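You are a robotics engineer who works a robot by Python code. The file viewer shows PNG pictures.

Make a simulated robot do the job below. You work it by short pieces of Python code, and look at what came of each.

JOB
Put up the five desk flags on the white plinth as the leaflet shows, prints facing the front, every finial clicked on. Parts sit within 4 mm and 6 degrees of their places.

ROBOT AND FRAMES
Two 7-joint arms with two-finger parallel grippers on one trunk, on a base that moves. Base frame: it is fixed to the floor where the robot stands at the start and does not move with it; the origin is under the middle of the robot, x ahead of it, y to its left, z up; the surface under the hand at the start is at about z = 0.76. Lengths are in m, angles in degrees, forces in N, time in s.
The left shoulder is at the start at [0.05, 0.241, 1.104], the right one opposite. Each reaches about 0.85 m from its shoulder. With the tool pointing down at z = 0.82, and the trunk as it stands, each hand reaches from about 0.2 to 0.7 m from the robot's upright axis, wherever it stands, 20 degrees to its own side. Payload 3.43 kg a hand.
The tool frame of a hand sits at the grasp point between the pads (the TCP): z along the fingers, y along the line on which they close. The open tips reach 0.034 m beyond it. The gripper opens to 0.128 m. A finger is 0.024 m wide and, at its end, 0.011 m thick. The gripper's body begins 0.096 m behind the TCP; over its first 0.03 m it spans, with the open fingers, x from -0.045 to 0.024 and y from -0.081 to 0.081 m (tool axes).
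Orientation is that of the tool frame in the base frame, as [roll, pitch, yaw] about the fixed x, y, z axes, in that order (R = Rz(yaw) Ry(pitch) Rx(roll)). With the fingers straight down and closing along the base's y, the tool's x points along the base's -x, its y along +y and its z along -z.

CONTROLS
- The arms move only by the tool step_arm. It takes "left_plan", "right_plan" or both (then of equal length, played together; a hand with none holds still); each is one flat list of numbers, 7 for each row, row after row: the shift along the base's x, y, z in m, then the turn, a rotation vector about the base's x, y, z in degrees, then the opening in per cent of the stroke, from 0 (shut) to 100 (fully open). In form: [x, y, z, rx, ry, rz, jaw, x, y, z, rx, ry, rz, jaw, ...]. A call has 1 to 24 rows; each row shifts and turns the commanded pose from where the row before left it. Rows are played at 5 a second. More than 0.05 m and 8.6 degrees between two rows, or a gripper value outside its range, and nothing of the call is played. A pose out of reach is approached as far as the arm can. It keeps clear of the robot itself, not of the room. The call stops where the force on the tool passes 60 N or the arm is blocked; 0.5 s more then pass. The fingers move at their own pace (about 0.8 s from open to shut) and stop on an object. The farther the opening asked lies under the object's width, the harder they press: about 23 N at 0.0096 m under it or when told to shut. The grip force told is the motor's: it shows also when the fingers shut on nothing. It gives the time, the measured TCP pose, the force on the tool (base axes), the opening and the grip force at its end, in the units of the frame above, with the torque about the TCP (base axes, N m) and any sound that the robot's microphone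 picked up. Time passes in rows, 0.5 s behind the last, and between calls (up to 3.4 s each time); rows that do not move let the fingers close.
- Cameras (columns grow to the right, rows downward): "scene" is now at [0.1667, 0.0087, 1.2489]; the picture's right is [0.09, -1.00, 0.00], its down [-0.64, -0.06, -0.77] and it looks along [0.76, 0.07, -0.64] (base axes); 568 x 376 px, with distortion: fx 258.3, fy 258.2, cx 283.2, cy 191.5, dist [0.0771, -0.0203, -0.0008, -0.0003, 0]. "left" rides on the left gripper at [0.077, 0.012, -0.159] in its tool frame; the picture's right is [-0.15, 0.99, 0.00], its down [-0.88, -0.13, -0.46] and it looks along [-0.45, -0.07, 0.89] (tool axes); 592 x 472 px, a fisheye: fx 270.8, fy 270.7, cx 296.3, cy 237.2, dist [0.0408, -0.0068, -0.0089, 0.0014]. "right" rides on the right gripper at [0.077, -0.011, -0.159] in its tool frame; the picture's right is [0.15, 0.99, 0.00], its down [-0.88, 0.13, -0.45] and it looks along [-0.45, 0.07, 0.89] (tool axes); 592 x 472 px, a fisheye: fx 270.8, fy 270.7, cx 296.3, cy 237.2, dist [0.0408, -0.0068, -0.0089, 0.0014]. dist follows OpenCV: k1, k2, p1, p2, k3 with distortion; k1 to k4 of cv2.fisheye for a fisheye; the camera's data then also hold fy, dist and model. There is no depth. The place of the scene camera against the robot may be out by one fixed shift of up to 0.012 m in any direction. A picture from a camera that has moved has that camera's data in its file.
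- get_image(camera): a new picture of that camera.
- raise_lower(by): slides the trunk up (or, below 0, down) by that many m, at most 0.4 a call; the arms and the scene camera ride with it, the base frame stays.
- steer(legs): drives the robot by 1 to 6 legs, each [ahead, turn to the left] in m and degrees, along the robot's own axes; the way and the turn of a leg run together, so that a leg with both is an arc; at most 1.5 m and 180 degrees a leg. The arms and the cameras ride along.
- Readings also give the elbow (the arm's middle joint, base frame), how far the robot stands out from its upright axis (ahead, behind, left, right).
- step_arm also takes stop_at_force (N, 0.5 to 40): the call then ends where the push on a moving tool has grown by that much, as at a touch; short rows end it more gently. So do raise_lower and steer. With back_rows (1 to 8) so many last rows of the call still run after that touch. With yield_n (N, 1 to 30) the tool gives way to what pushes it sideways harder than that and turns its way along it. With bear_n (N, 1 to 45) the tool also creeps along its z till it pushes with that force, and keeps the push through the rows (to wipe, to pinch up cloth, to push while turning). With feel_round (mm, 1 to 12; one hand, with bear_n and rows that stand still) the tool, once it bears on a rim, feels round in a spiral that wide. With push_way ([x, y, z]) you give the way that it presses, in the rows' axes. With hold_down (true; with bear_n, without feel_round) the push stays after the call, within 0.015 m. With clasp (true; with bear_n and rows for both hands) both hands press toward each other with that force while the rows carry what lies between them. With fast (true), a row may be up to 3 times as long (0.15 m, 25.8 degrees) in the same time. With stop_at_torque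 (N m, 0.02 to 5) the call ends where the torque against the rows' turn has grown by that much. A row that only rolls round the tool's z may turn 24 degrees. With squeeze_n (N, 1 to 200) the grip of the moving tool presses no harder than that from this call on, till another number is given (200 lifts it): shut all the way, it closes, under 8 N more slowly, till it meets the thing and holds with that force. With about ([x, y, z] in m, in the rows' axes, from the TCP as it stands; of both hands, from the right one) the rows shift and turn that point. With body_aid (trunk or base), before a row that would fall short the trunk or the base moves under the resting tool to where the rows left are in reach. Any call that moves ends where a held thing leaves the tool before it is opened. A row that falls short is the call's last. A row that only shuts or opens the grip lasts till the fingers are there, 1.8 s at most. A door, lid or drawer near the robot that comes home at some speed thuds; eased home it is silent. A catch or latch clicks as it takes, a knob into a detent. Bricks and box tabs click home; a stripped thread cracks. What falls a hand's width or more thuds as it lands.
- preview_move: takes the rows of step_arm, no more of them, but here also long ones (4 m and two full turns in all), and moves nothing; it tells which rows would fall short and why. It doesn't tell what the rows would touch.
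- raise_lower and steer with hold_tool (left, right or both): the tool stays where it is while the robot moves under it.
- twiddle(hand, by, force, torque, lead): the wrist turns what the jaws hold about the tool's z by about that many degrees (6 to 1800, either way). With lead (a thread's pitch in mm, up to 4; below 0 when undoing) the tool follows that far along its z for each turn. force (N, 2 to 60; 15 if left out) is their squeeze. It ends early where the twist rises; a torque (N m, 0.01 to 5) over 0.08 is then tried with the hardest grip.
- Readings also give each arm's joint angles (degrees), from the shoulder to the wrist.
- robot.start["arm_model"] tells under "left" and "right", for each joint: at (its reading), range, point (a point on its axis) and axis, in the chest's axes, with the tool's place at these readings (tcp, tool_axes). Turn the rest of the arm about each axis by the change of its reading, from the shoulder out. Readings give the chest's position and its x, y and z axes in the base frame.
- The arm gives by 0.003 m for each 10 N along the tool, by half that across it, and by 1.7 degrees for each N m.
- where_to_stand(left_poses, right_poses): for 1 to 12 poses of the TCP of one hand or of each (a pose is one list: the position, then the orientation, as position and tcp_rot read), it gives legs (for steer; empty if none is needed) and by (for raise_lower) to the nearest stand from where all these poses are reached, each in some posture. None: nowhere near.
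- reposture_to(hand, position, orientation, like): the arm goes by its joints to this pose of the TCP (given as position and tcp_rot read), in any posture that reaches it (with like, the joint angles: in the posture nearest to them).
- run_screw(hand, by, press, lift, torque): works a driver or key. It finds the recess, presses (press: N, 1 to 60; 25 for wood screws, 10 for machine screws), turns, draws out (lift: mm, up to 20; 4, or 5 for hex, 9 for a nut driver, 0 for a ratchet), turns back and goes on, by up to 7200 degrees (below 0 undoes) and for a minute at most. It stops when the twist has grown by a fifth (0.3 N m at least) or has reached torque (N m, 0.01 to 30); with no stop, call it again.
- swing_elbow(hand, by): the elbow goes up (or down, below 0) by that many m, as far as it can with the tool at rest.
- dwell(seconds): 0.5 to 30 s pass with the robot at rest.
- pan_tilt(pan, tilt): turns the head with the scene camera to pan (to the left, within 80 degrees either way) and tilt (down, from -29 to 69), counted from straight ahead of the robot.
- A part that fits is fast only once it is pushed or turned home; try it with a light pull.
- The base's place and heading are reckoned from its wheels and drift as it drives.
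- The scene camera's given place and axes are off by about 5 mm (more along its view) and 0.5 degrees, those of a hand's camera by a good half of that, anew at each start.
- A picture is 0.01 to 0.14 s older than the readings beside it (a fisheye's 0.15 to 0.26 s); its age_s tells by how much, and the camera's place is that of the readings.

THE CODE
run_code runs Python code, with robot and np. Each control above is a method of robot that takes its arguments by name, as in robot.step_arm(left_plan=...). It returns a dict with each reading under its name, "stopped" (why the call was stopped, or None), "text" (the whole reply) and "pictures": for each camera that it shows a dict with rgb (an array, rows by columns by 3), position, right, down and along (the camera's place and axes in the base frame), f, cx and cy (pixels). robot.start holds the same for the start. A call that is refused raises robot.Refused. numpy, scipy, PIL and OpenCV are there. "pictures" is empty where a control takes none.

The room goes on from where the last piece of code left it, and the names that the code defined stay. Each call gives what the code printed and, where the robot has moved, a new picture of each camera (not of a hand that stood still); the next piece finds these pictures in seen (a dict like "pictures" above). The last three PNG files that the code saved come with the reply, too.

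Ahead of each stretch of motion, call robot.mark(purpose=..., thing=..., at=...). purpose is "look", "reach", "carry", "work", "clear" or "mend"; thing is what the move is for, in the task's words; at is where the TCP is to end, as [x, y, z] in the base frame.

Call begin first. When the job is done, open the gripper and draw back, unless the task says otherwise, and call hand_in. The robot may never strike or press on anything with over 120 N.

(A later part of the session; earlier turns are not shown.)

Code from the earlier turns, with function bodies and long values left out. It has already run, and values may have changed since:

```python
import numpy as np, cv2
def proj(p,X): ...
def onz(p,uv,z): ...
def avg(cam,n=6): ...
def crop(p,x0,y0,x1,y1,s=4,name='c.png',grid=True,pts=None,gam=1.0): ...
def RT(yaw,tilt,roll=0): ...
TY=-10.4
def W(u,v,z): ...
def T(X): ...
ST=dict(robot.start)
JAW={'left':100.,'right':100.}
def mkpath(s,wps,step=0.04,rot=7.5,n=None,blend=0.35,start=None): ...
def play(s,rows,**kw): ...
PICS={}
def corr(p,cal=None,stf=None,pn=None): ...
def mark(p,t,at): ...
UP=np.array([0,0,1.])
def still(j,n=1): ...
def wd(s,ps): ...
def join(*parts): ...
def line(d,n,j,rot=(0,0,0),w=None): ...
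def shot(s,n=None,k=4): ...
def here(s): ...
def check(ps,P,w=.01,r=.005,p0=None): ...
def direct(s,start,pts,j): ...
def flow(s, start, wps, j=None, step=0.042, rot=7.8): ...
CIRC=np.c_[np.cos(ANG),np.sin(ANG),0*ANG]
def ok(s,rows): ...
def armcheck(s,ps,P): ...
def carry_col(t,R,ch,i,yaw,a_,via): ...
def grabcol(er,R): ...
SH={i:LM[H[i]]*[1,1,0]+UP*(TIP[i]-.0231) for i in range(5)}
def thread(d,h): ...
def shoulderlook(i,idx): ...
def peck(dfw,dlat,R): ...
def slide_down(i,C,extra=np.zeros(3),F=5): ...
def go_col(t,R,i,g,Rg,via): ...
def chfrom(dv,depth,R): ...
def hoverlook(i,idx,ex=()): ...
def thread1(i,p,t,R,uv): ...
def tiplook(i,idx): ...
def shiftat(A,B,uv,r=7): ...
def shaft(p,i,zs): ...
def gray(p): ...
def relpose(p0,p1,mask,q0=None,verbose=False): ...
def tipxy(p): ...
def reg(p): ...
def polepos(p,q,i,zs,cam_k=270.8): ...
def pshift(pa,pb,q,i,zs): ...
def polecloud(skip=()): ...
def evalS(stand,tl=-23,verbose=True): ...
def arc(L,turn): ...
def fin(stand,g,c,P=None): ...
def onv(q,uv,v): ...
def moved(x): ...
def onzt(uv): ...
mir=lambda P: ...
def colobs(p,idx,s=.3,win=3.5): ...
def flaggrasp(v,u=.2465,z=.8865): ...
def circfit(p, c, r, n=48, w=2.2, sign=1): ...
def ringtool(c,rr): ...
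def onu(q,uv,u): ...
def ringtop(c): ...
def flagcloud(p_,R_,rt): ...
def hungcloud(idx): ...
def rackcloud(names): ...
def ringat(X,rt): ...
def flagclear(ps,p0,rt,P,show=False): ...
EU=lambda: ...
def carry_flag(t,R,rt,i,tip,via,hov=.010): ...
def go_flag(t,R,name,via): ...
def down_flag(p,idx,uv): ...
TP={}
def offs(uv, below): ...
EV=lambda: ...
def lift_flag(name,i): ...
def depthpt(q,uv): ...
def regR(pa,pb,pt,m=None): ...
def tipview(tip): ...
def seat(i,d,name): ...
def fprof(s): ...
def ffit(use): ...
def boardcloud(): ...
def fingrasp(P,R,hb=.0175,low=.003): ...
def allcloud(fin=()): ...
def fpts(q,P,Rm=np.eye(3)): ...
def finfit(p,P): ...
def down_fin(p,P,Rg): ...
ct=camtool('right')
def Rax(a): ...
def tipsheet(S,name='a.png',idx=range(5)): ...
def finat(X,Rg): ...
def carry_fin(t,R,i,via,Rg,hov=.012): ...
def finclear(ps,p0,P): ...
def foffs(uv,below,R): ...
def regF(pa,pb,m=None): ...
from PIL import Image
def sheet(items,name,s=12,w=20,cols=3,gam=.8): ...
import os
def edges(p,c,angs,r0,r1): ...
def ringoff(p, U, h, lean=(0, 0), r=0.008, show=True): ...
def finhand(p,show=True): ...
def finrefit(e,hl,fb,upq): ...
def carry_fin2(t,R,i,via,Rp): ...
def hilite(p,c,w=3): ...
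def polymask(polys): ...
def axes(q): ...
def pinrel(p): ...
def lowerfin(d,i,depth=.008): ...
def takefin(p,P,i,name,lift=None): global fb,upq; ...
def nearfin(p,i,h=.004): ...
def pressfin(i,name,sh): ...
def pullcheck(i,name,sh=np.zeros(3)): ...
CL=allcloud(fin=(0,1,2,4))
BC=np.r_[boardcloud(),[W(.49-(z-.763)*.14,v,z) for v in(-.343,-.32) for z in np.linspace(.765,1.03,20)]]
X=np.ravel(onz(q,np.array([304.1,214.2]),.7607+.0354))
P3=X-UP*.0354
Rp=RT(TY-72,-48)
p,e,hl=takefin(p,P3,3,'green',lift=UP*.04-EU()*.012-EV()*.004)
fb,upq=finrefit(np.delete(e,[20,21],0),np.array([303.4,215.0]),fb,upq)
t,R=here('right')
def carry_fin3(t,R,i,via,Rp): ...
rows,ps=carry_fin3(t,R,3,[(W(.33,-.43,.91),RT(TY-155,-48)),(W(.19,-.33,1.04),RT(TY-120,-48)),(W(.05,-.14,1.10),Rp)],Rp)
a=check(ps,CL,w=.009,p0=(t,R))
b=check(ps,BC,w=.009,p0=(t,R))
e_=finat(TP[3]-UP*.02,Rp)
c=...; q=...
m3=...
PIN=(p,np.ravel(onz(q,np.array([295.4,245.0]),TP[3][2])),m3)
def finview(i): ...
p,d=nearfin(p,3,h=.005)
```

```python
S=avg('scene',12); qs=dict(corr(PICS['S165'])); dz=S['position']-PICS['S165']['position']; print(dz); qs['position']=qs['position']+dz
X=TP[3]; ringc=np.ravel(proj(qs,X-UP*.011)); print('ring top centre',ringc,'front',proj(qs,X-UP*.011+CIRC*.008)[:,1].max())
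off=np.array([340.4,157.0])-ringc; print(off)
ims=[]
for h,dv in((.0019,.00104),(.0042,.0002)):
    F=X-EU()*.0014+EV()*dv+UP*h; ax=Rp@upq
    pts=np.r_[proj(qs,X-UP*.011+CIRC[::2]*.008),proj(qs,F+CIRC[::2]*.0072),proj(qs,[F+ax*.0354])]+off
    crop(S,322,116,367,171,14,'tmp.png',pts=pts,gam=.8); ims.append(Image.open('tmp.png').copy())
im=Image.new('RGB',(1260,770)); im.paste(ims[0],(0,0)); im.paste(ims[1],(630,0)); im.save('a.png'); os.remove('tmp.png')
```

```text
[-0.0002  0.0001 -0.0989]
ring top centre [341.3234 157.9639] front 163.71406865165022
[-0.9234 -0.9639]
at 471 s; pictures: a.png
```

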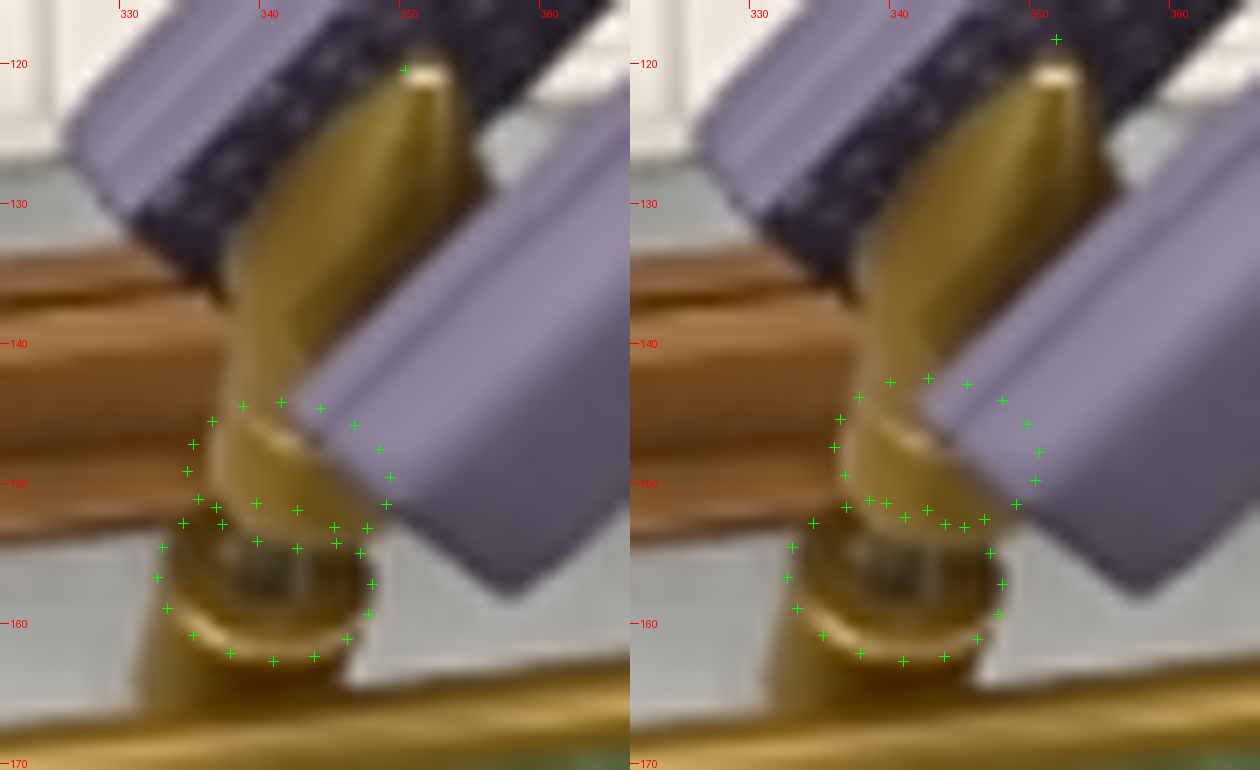

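```python
PIN=(PIN[0],np.ravel(onz(corr(PIN[0]),np.array([295.5,244.1]),TP[3][2])),m3); pinrel(p)
rows=np.r_[line(EU()*.0014-EV()*.0002,1,0),still(0),line(-UP*.010,10,0)]; ok('right',rows); r=play('right',rows,stop_at_force=4)
p=finview(3); d=pinrel(p)
```

```text
169 0.031 0
R217 pin - foot (u,v,z) mm [ 1.16 -0.23 -1.92] pin px [298.6 234.5]
right stop: None T [ 0.0032 -0.1171  1.0328] rpy [-180.0, -48.2, 96.5] F [0.6, -0.3, 0.0] M [0.03, 0.0, -0.03] w 0.0177 23.0 q [110.7, 64.8, -92.2, 117.1, -35.8, 71.1, -55.5] el [-0.125 -0.516  1.132] cz 1.0784
   > right joints allow a turn about the tool's z of: [250.0, -130.0]
foot [-0.0033 -0.0985  0.9992] h -0.0053 expected tip, ring px [[298.5, 230.6], [296.9, 235.1]]
168 0.036 0
R218 pin - foot (u,v,z) mm [ 0.75 -0.37  8.38] pin px [299.5 229.7]
at 474 s; pictures: scene, right, a.png, b.png
```

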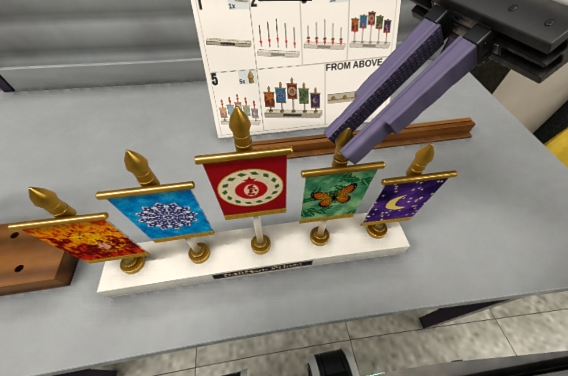

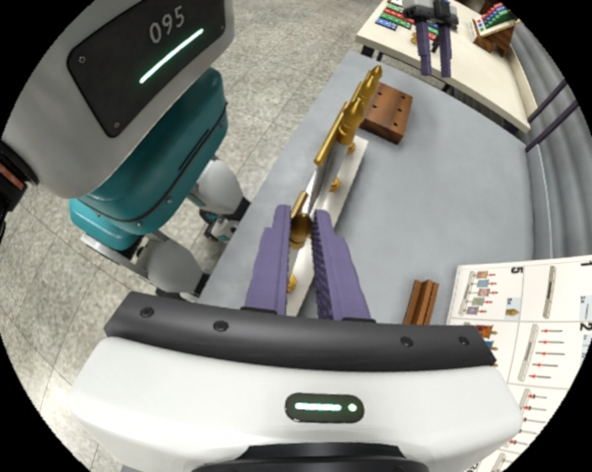

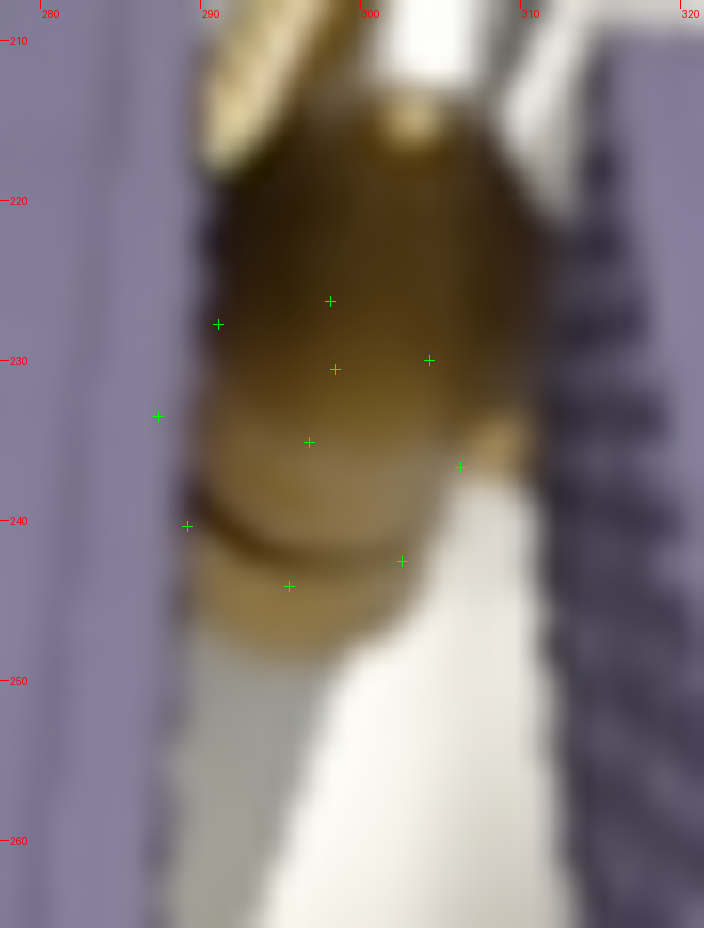

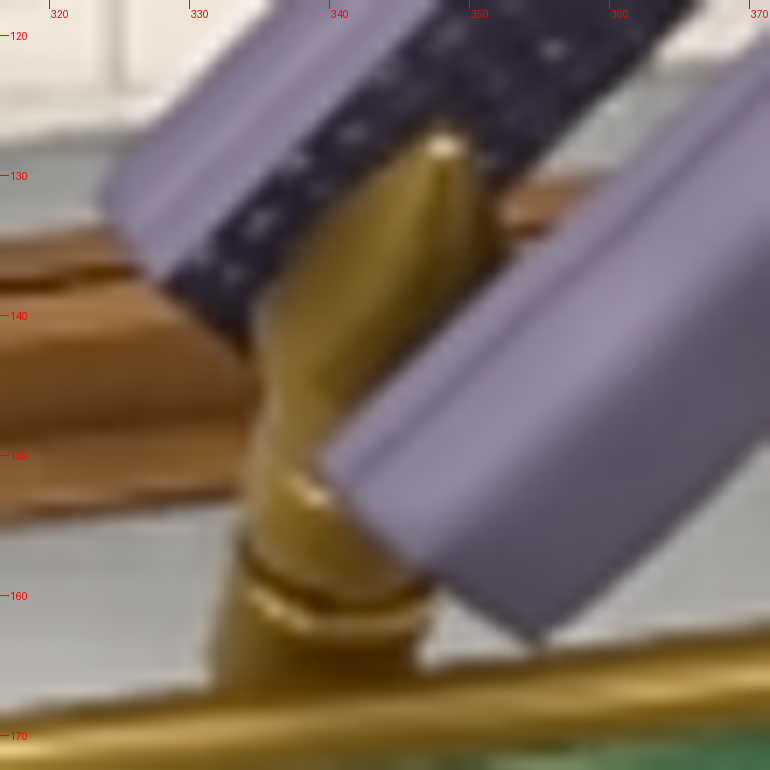

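```python
r=pressfin(3,'green',EU()*.003+EV()*.0005)
if r.get('heard') and 'snap' in str(r.get('heard')): pullcheck(3,'green',EU()*.0003)
```

```text
right stop: None T [ 0.0079 -0.1164  1.0286] rpy [179.4, -49.2, 97.0] F [1.2, 0.5, 16.8] M [0.29, 0.05, 0.0] w 0.0177 23.3 q [109.4, 65.0, -92.1, 116.6, -35.8, 70.3, -56.9] el [-0.124 -0.514  1.128] cz 1.077
   > right joints allow a turn about the tool's z of: [250.0, -120.0]
   > heard: snap
snap
foot [ 0.0014 -0.0972  0.9964] h -0.0081 expected tip, ring px [[298.9, 229.3], [297.3, 234.0]]
168 0.047 0
R219 pin - foot (u,v,z) mm [-3.51 -2.97 10.73] pin px [293.6 228.9]
right stop: None T [ 0.0048 -0.1148  1.0345] rpy [179.7, -48.2, 97.0] F [0.4, -0.1, -0.7] M [0.0, -0.12, -0.02] w 0.0177 23.3 q [110.3, 64.5, -91.6, 116.6, -36.0, 71.3, -55.4] el [-0.123 -0.515  1.131] cz 1.0779
   > right joints allow a turn about the tool's z of: [250.0, -130.0]
foot [-0.0013 -0.098   1.0017] h -0.0028 expected tip, ring px [[298.1, 231.6], [296.5, 236.1]]
168 0.038 0
R220 pin - foot (u,v,z) mm [-2.57 -1.59  7.05] pin px [294.9 229.9]
right stop: stopped in row 5 (right hand): the force on the tool changed by as much as was asked; the commanded pose now lies on the row's line, as far along as the tool got T [ 0.0081 -0.1165  1.0297] rpy [-179.6, -48.1, 96.4] F [-0.3, 0.0, 0.0] M [0.05, -0.12, -0.01] w 0.0177 23.3 q [109.6, 64.3, -91.7, 116.2, -36.3, 71.5, -55.6] el [-0.121 -0.514  1.126] cz 1.078
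   > right joints allow a turn about the tool's z of: [250.0, -120.0]
   > stopped in row 5 (right hand): the force on the tool changed by as much as was asked; the commanded pose now lies on the row's line, as far along as the tool got
foot [ 0.0009 -0.0985  0.9969] h -0.0076 expected tip, ring px [[298.8, 229.5], [297.2, 234.2]]
166 0.044 0
R221 pin - foot (u,v,z) mm [-3.99 -1.13 10.62] pin px [293.8 226.9]
at 478 s; pictures: scene, right, b.png, a.png
```

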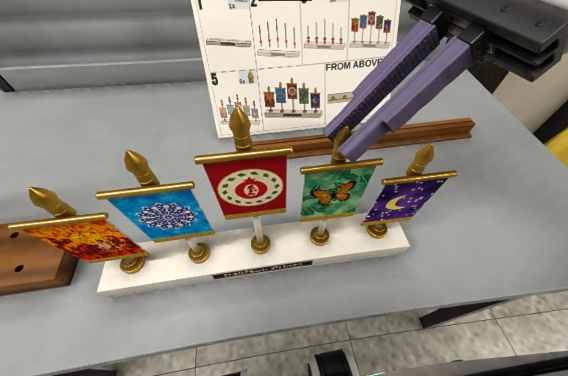

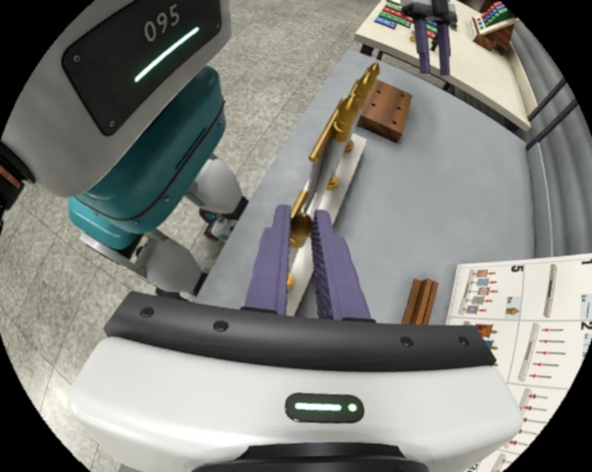

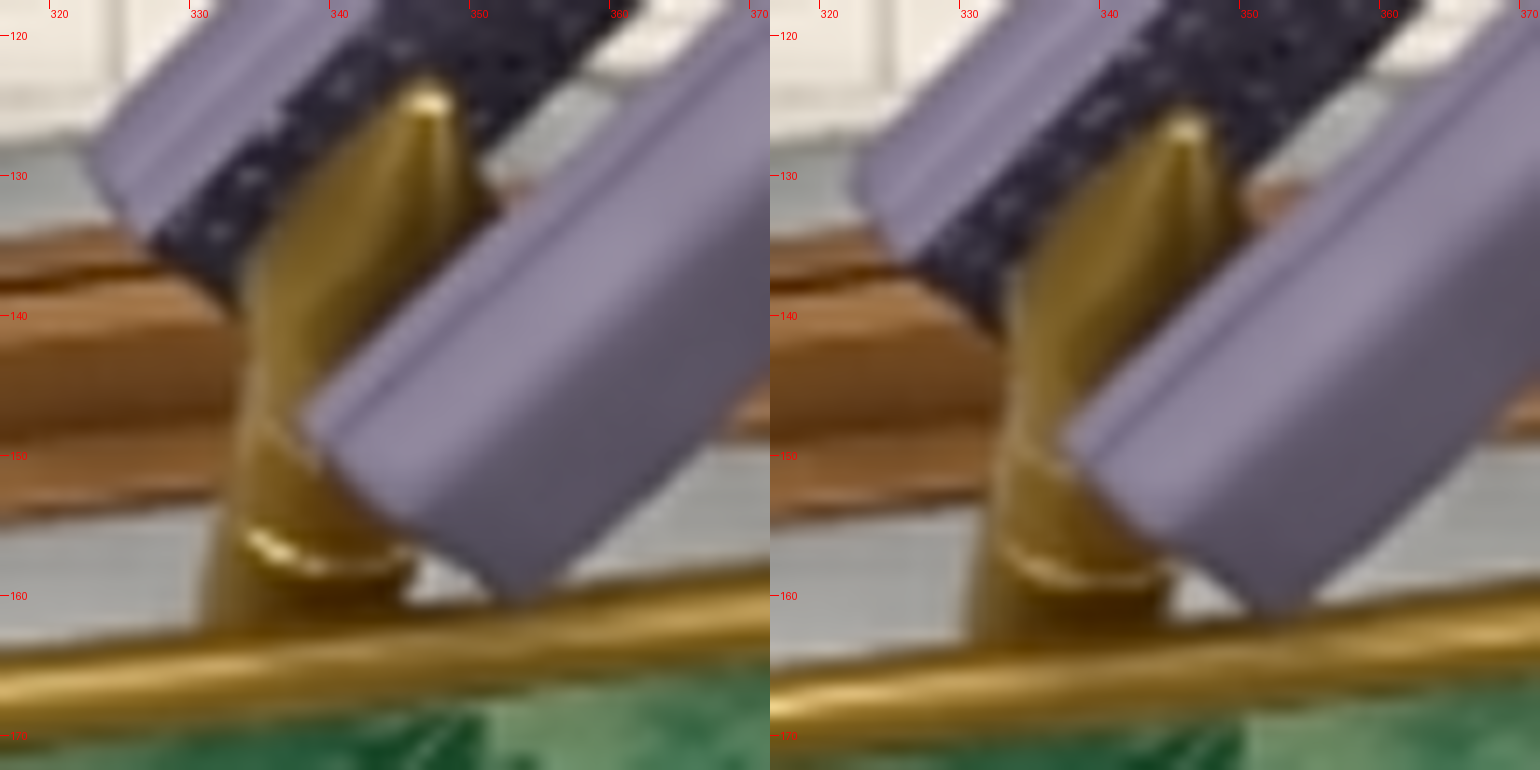

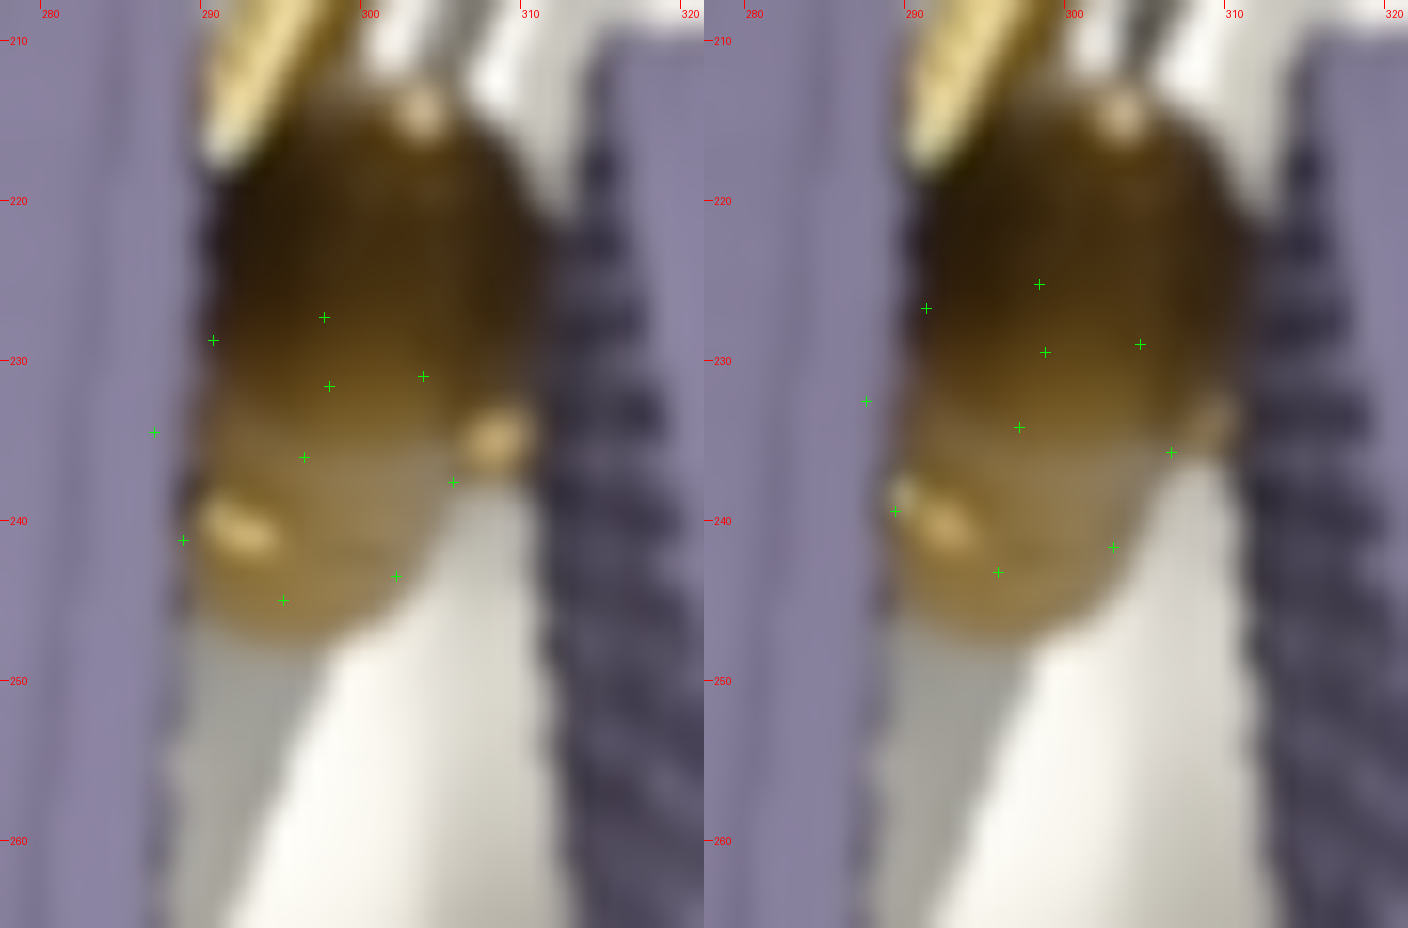

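```python
t,R=here('right'); JAW['right']=32
end=t+UP*.09-EV()*.04
mark('clear','finial on the green flag\'s pole',end)
rows,ps=mkpath('right',[(t+UP*.06,R,32,.015),(end,R,45)],start=(t,R),step=.04); rows=np.r_[still(32),rows]; ok('right',rows); r=play('right',rows)
pR=shot('right',k=12); SE=avg('scene',16); pL=shot('left',k=12)
crop(SE,0,95,470,305,3,'a.png'); crop(pR,260,60,400,300,4,'b.png'); crop(pL,90,140,180,330,5,'c.png')
```

```text
right stop: None T [ 0.0079 -0.1562  1.1209] rpy [-179.7, -48.0, 96.4] F [-0.1, 0.0, 0.1] M [-0.02, 0.02, 0.0] w 0.0572 0.1 q [116.4, 64.0, -84.2, 105.9, -29.5, 86.0, -51.1] el [-0.129 -0.514  1.146] cz 1.078
   > right joints allow a turn about the tool's z of: [250.0, -130.0]
at 481 s; pictures: scene, right, a.png, b.png, c.png
```

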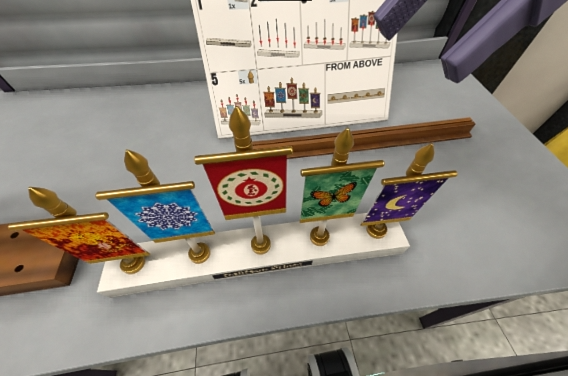

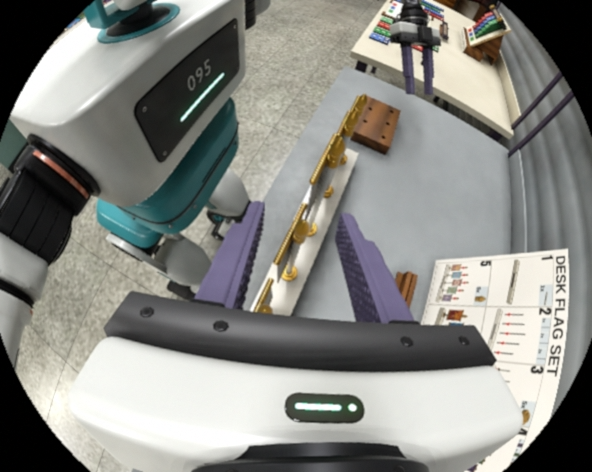

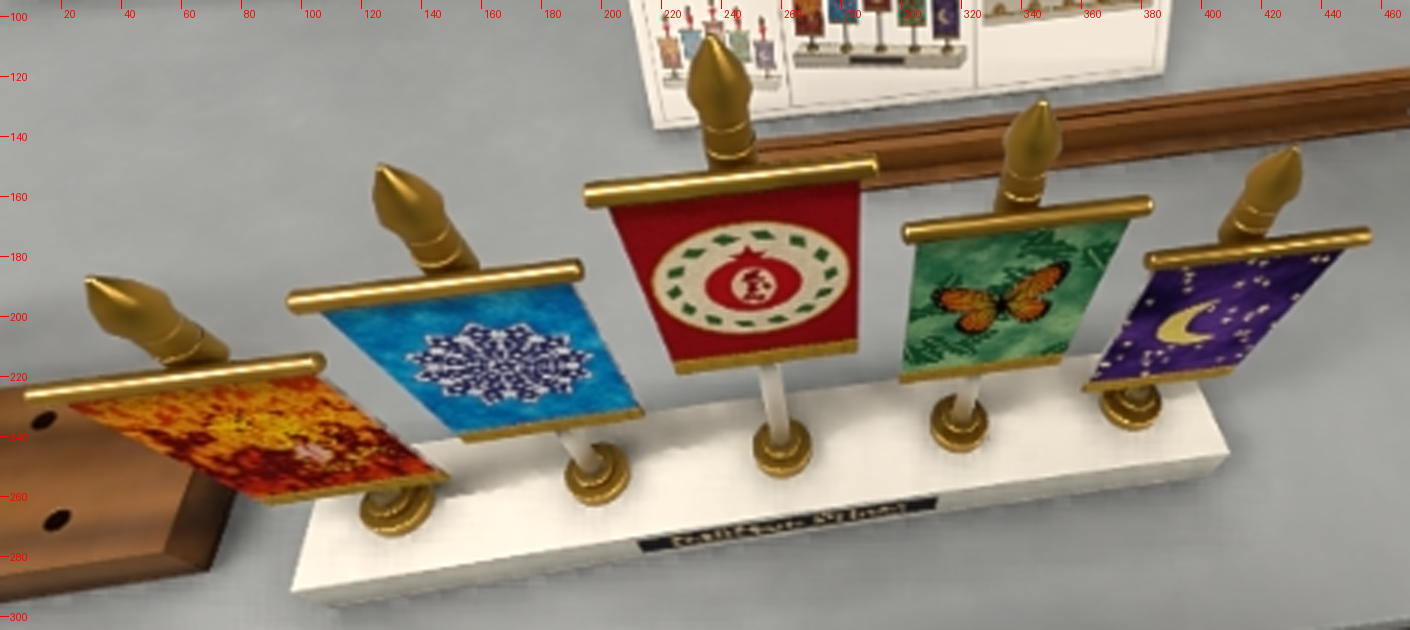

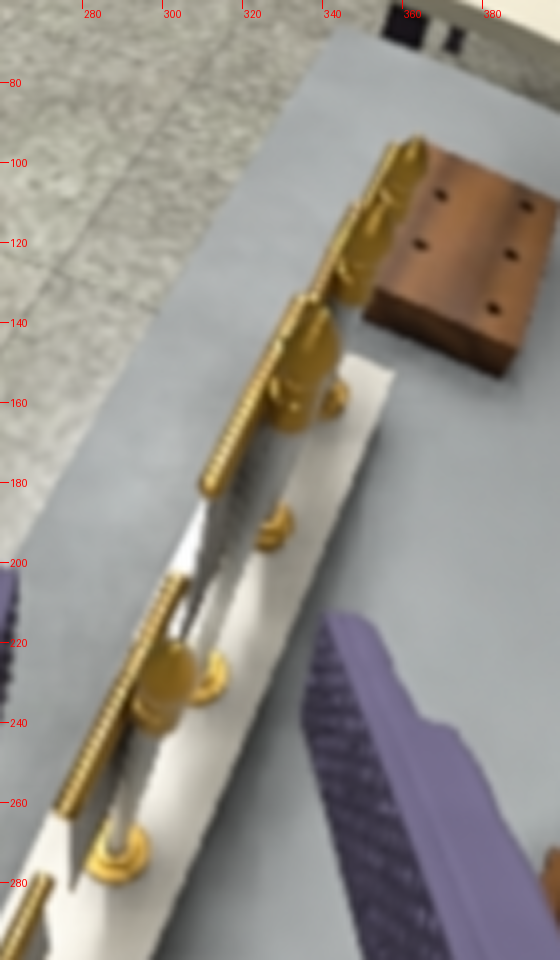

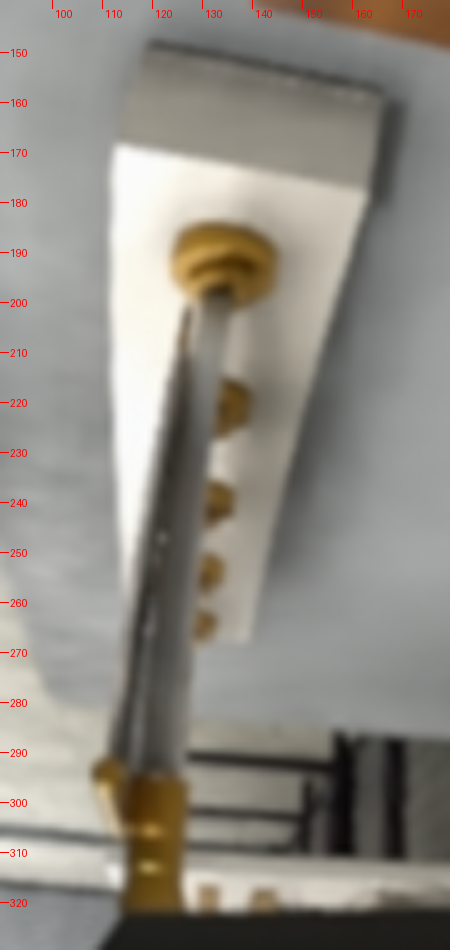

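```python
qs=dict(corr(PICS['S165'])); qs['position']=qs['position']+SE['position']-PICS['S165']['position']
HV=[.1964,.0982,0,-.0982,-.1964]
pts=[]
for i in range(5):
    c=W(0,HV[i],.796); top=SH[i]+UP*(.0125+.0354)
    pts+= [proj(qs,top).ravel(),proj(qs,SH[i]+UP*.0125).ravel()]+list(proj(qs,c+UP*.004+CIRC[::4]*.0165))+[proj(qs,SH[i]-EU()*.011+EV()*s+UP*.0065).ravel() for s in(-.043,.043)]
pts=np.array(pts)
crop(SE,0,135,230,290,6,'a.png',pts=pts); crop(SE,185,95,470,265,5,'b.png',pts=pts)
```

```text
at 481 s; pictures: a.png, b.png
```

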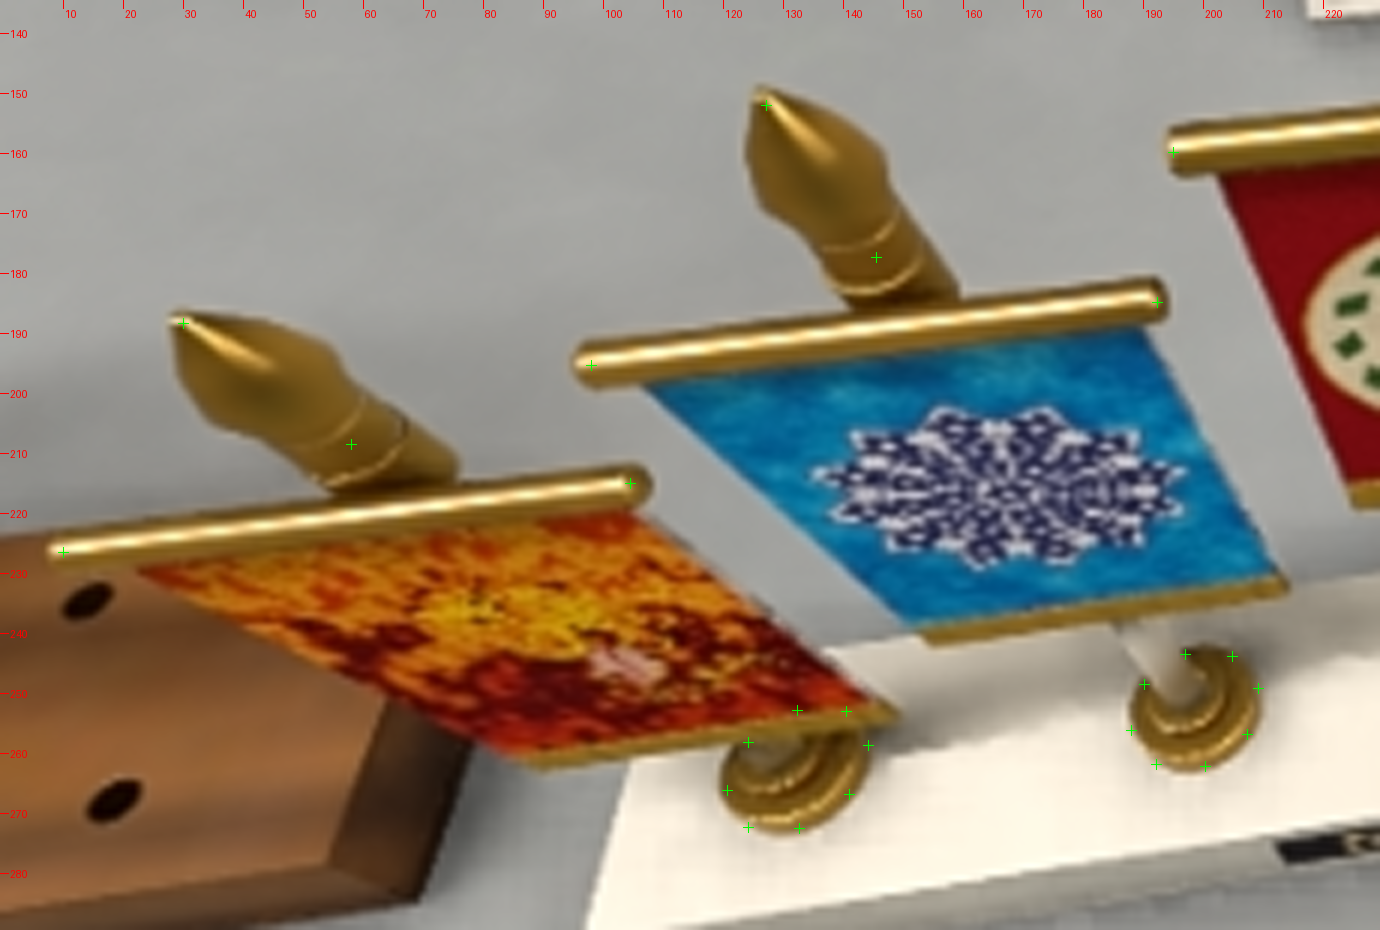

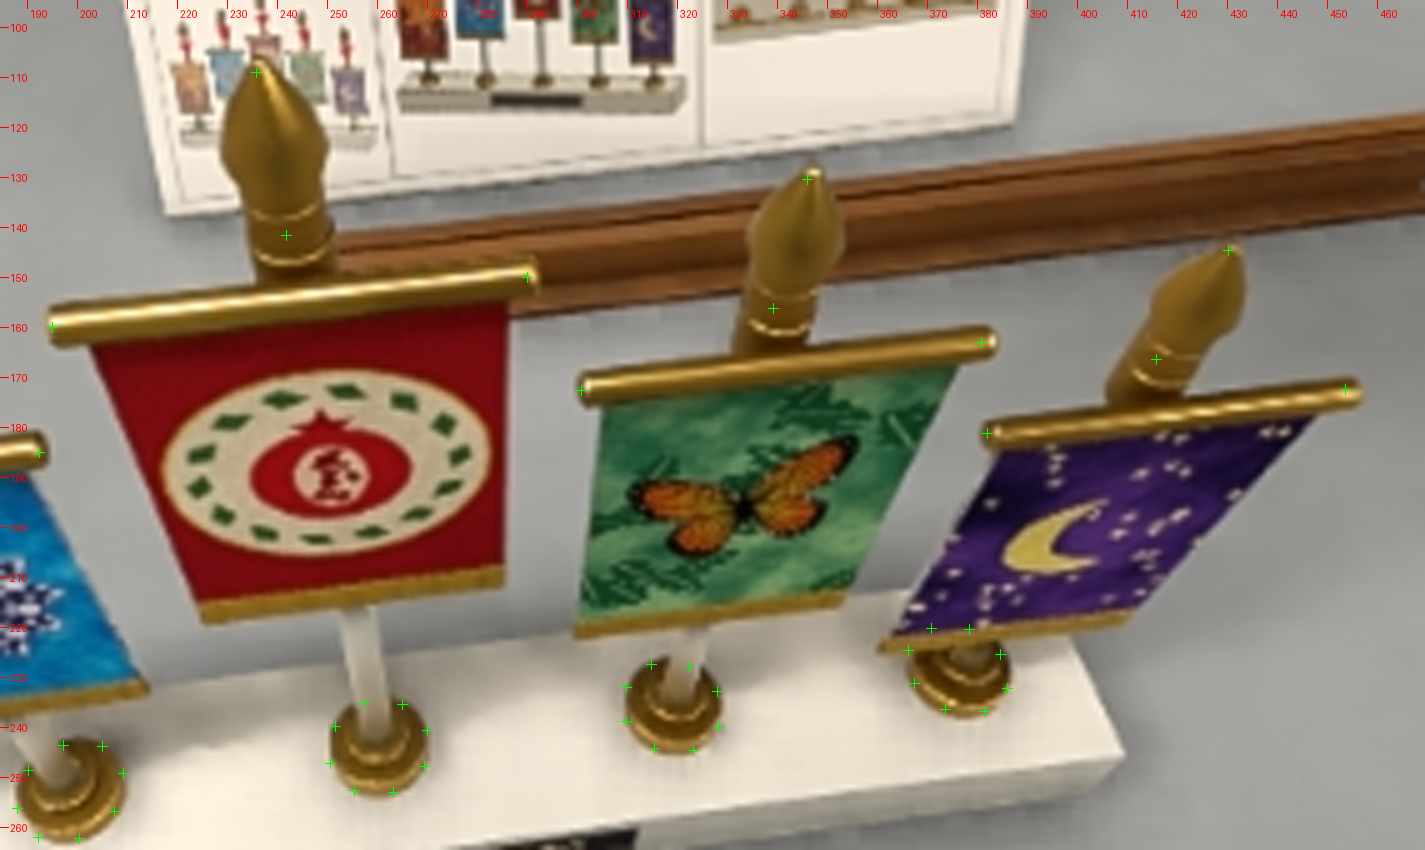

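```python
t,R=here('right'); end=W(.0,-.33,1.13); CL=allcloud(fin=range(5))
mark('clear','finished flag set',end)
rows,ps=mkpath('right',[(end,RT(TY-95,-42),80)],start=(t,R),step=.045)
a=check(ps,CL,w=.05,p0=(t,R)); b=armcheck('right',ps,np.r_[CL,BC]); print(wd('right',ps)); ok('right',rows)
if a>.02 and b>.04: r=play('right',rows); print(r.get('heard'))
S2=avg('scene',12); crop(S2,0,0,500,320,3,'a.png',grid=False)
print(np.abs(np.asarray(S2['rgb'],float)-np.asarray(SE['rgb'],float))[140:290,0:460].mean(), ST['left_grip_width'],ST['right_grip_width'])
```

```text
hand clear 0.166 at 0.0, finger clear 0.071 at 0.0, rows 6
arm clear 0.221 at 0.0 end q [124.  85. -82. 100. -39. 105. -44.] elbow [-0.229 -0.554  1.106]
[0.398 0.398 0.402 0.41  0.418 0.421]
right stop: None T [-0.0002 -0.3318  1.13  ] rpy [179.7, -42.1, 74.0] F [0.3, 0.1, -0.2] M [0.0, 0.02, 0.03] w 0.1025 0.1 q [123.3, 85.4, -80.5, 100.3, -39.0, 105.2, -44.2] el [-0.228 -0.554  1.1  ] cz 1.0771
   > right joints allow a turn about the tool's z of: [210.0, -120.0]
None
7.231250603864735 0.0507 0.1025
at 482 s; pictures: scene, right, a.png
```

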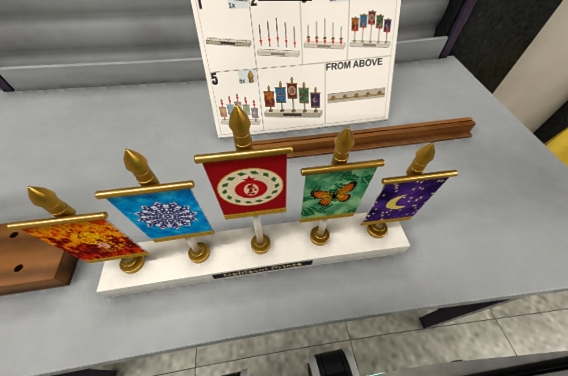

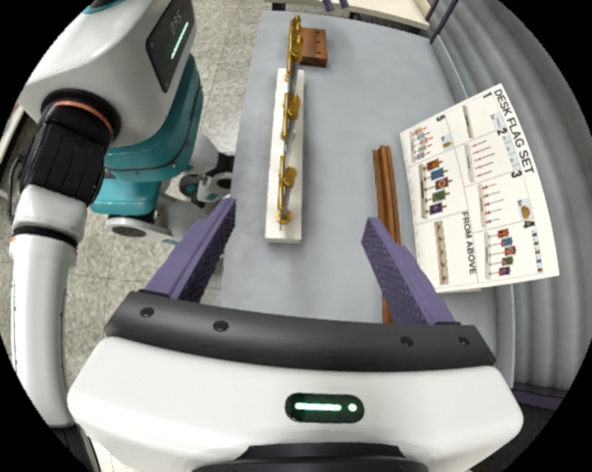

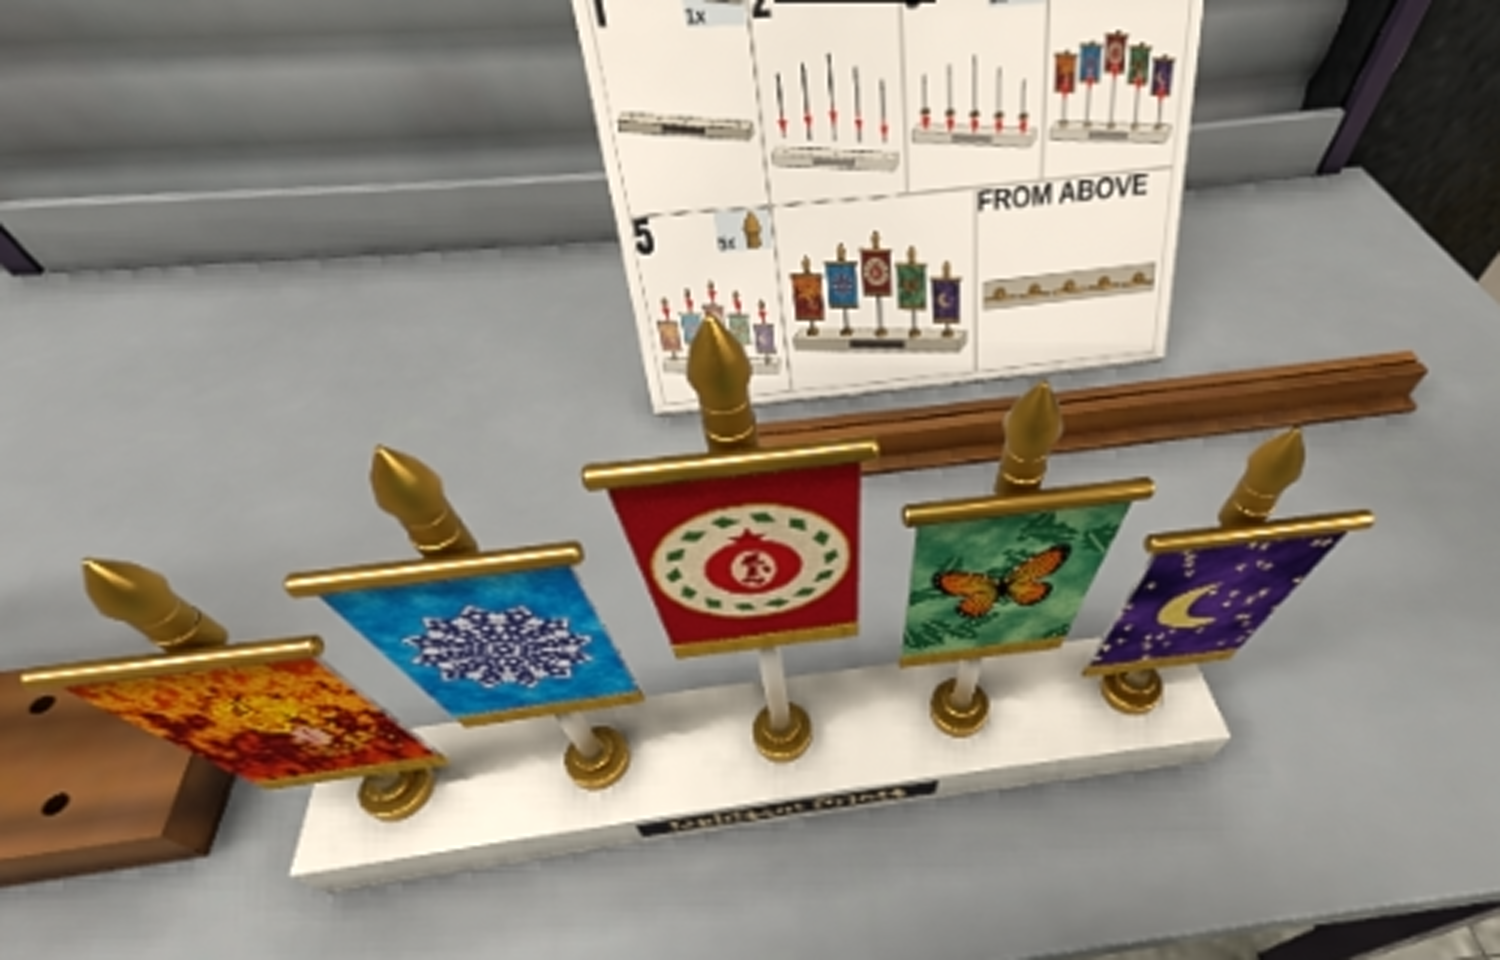

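Request:
hand_in()

```text
Handed in.
```

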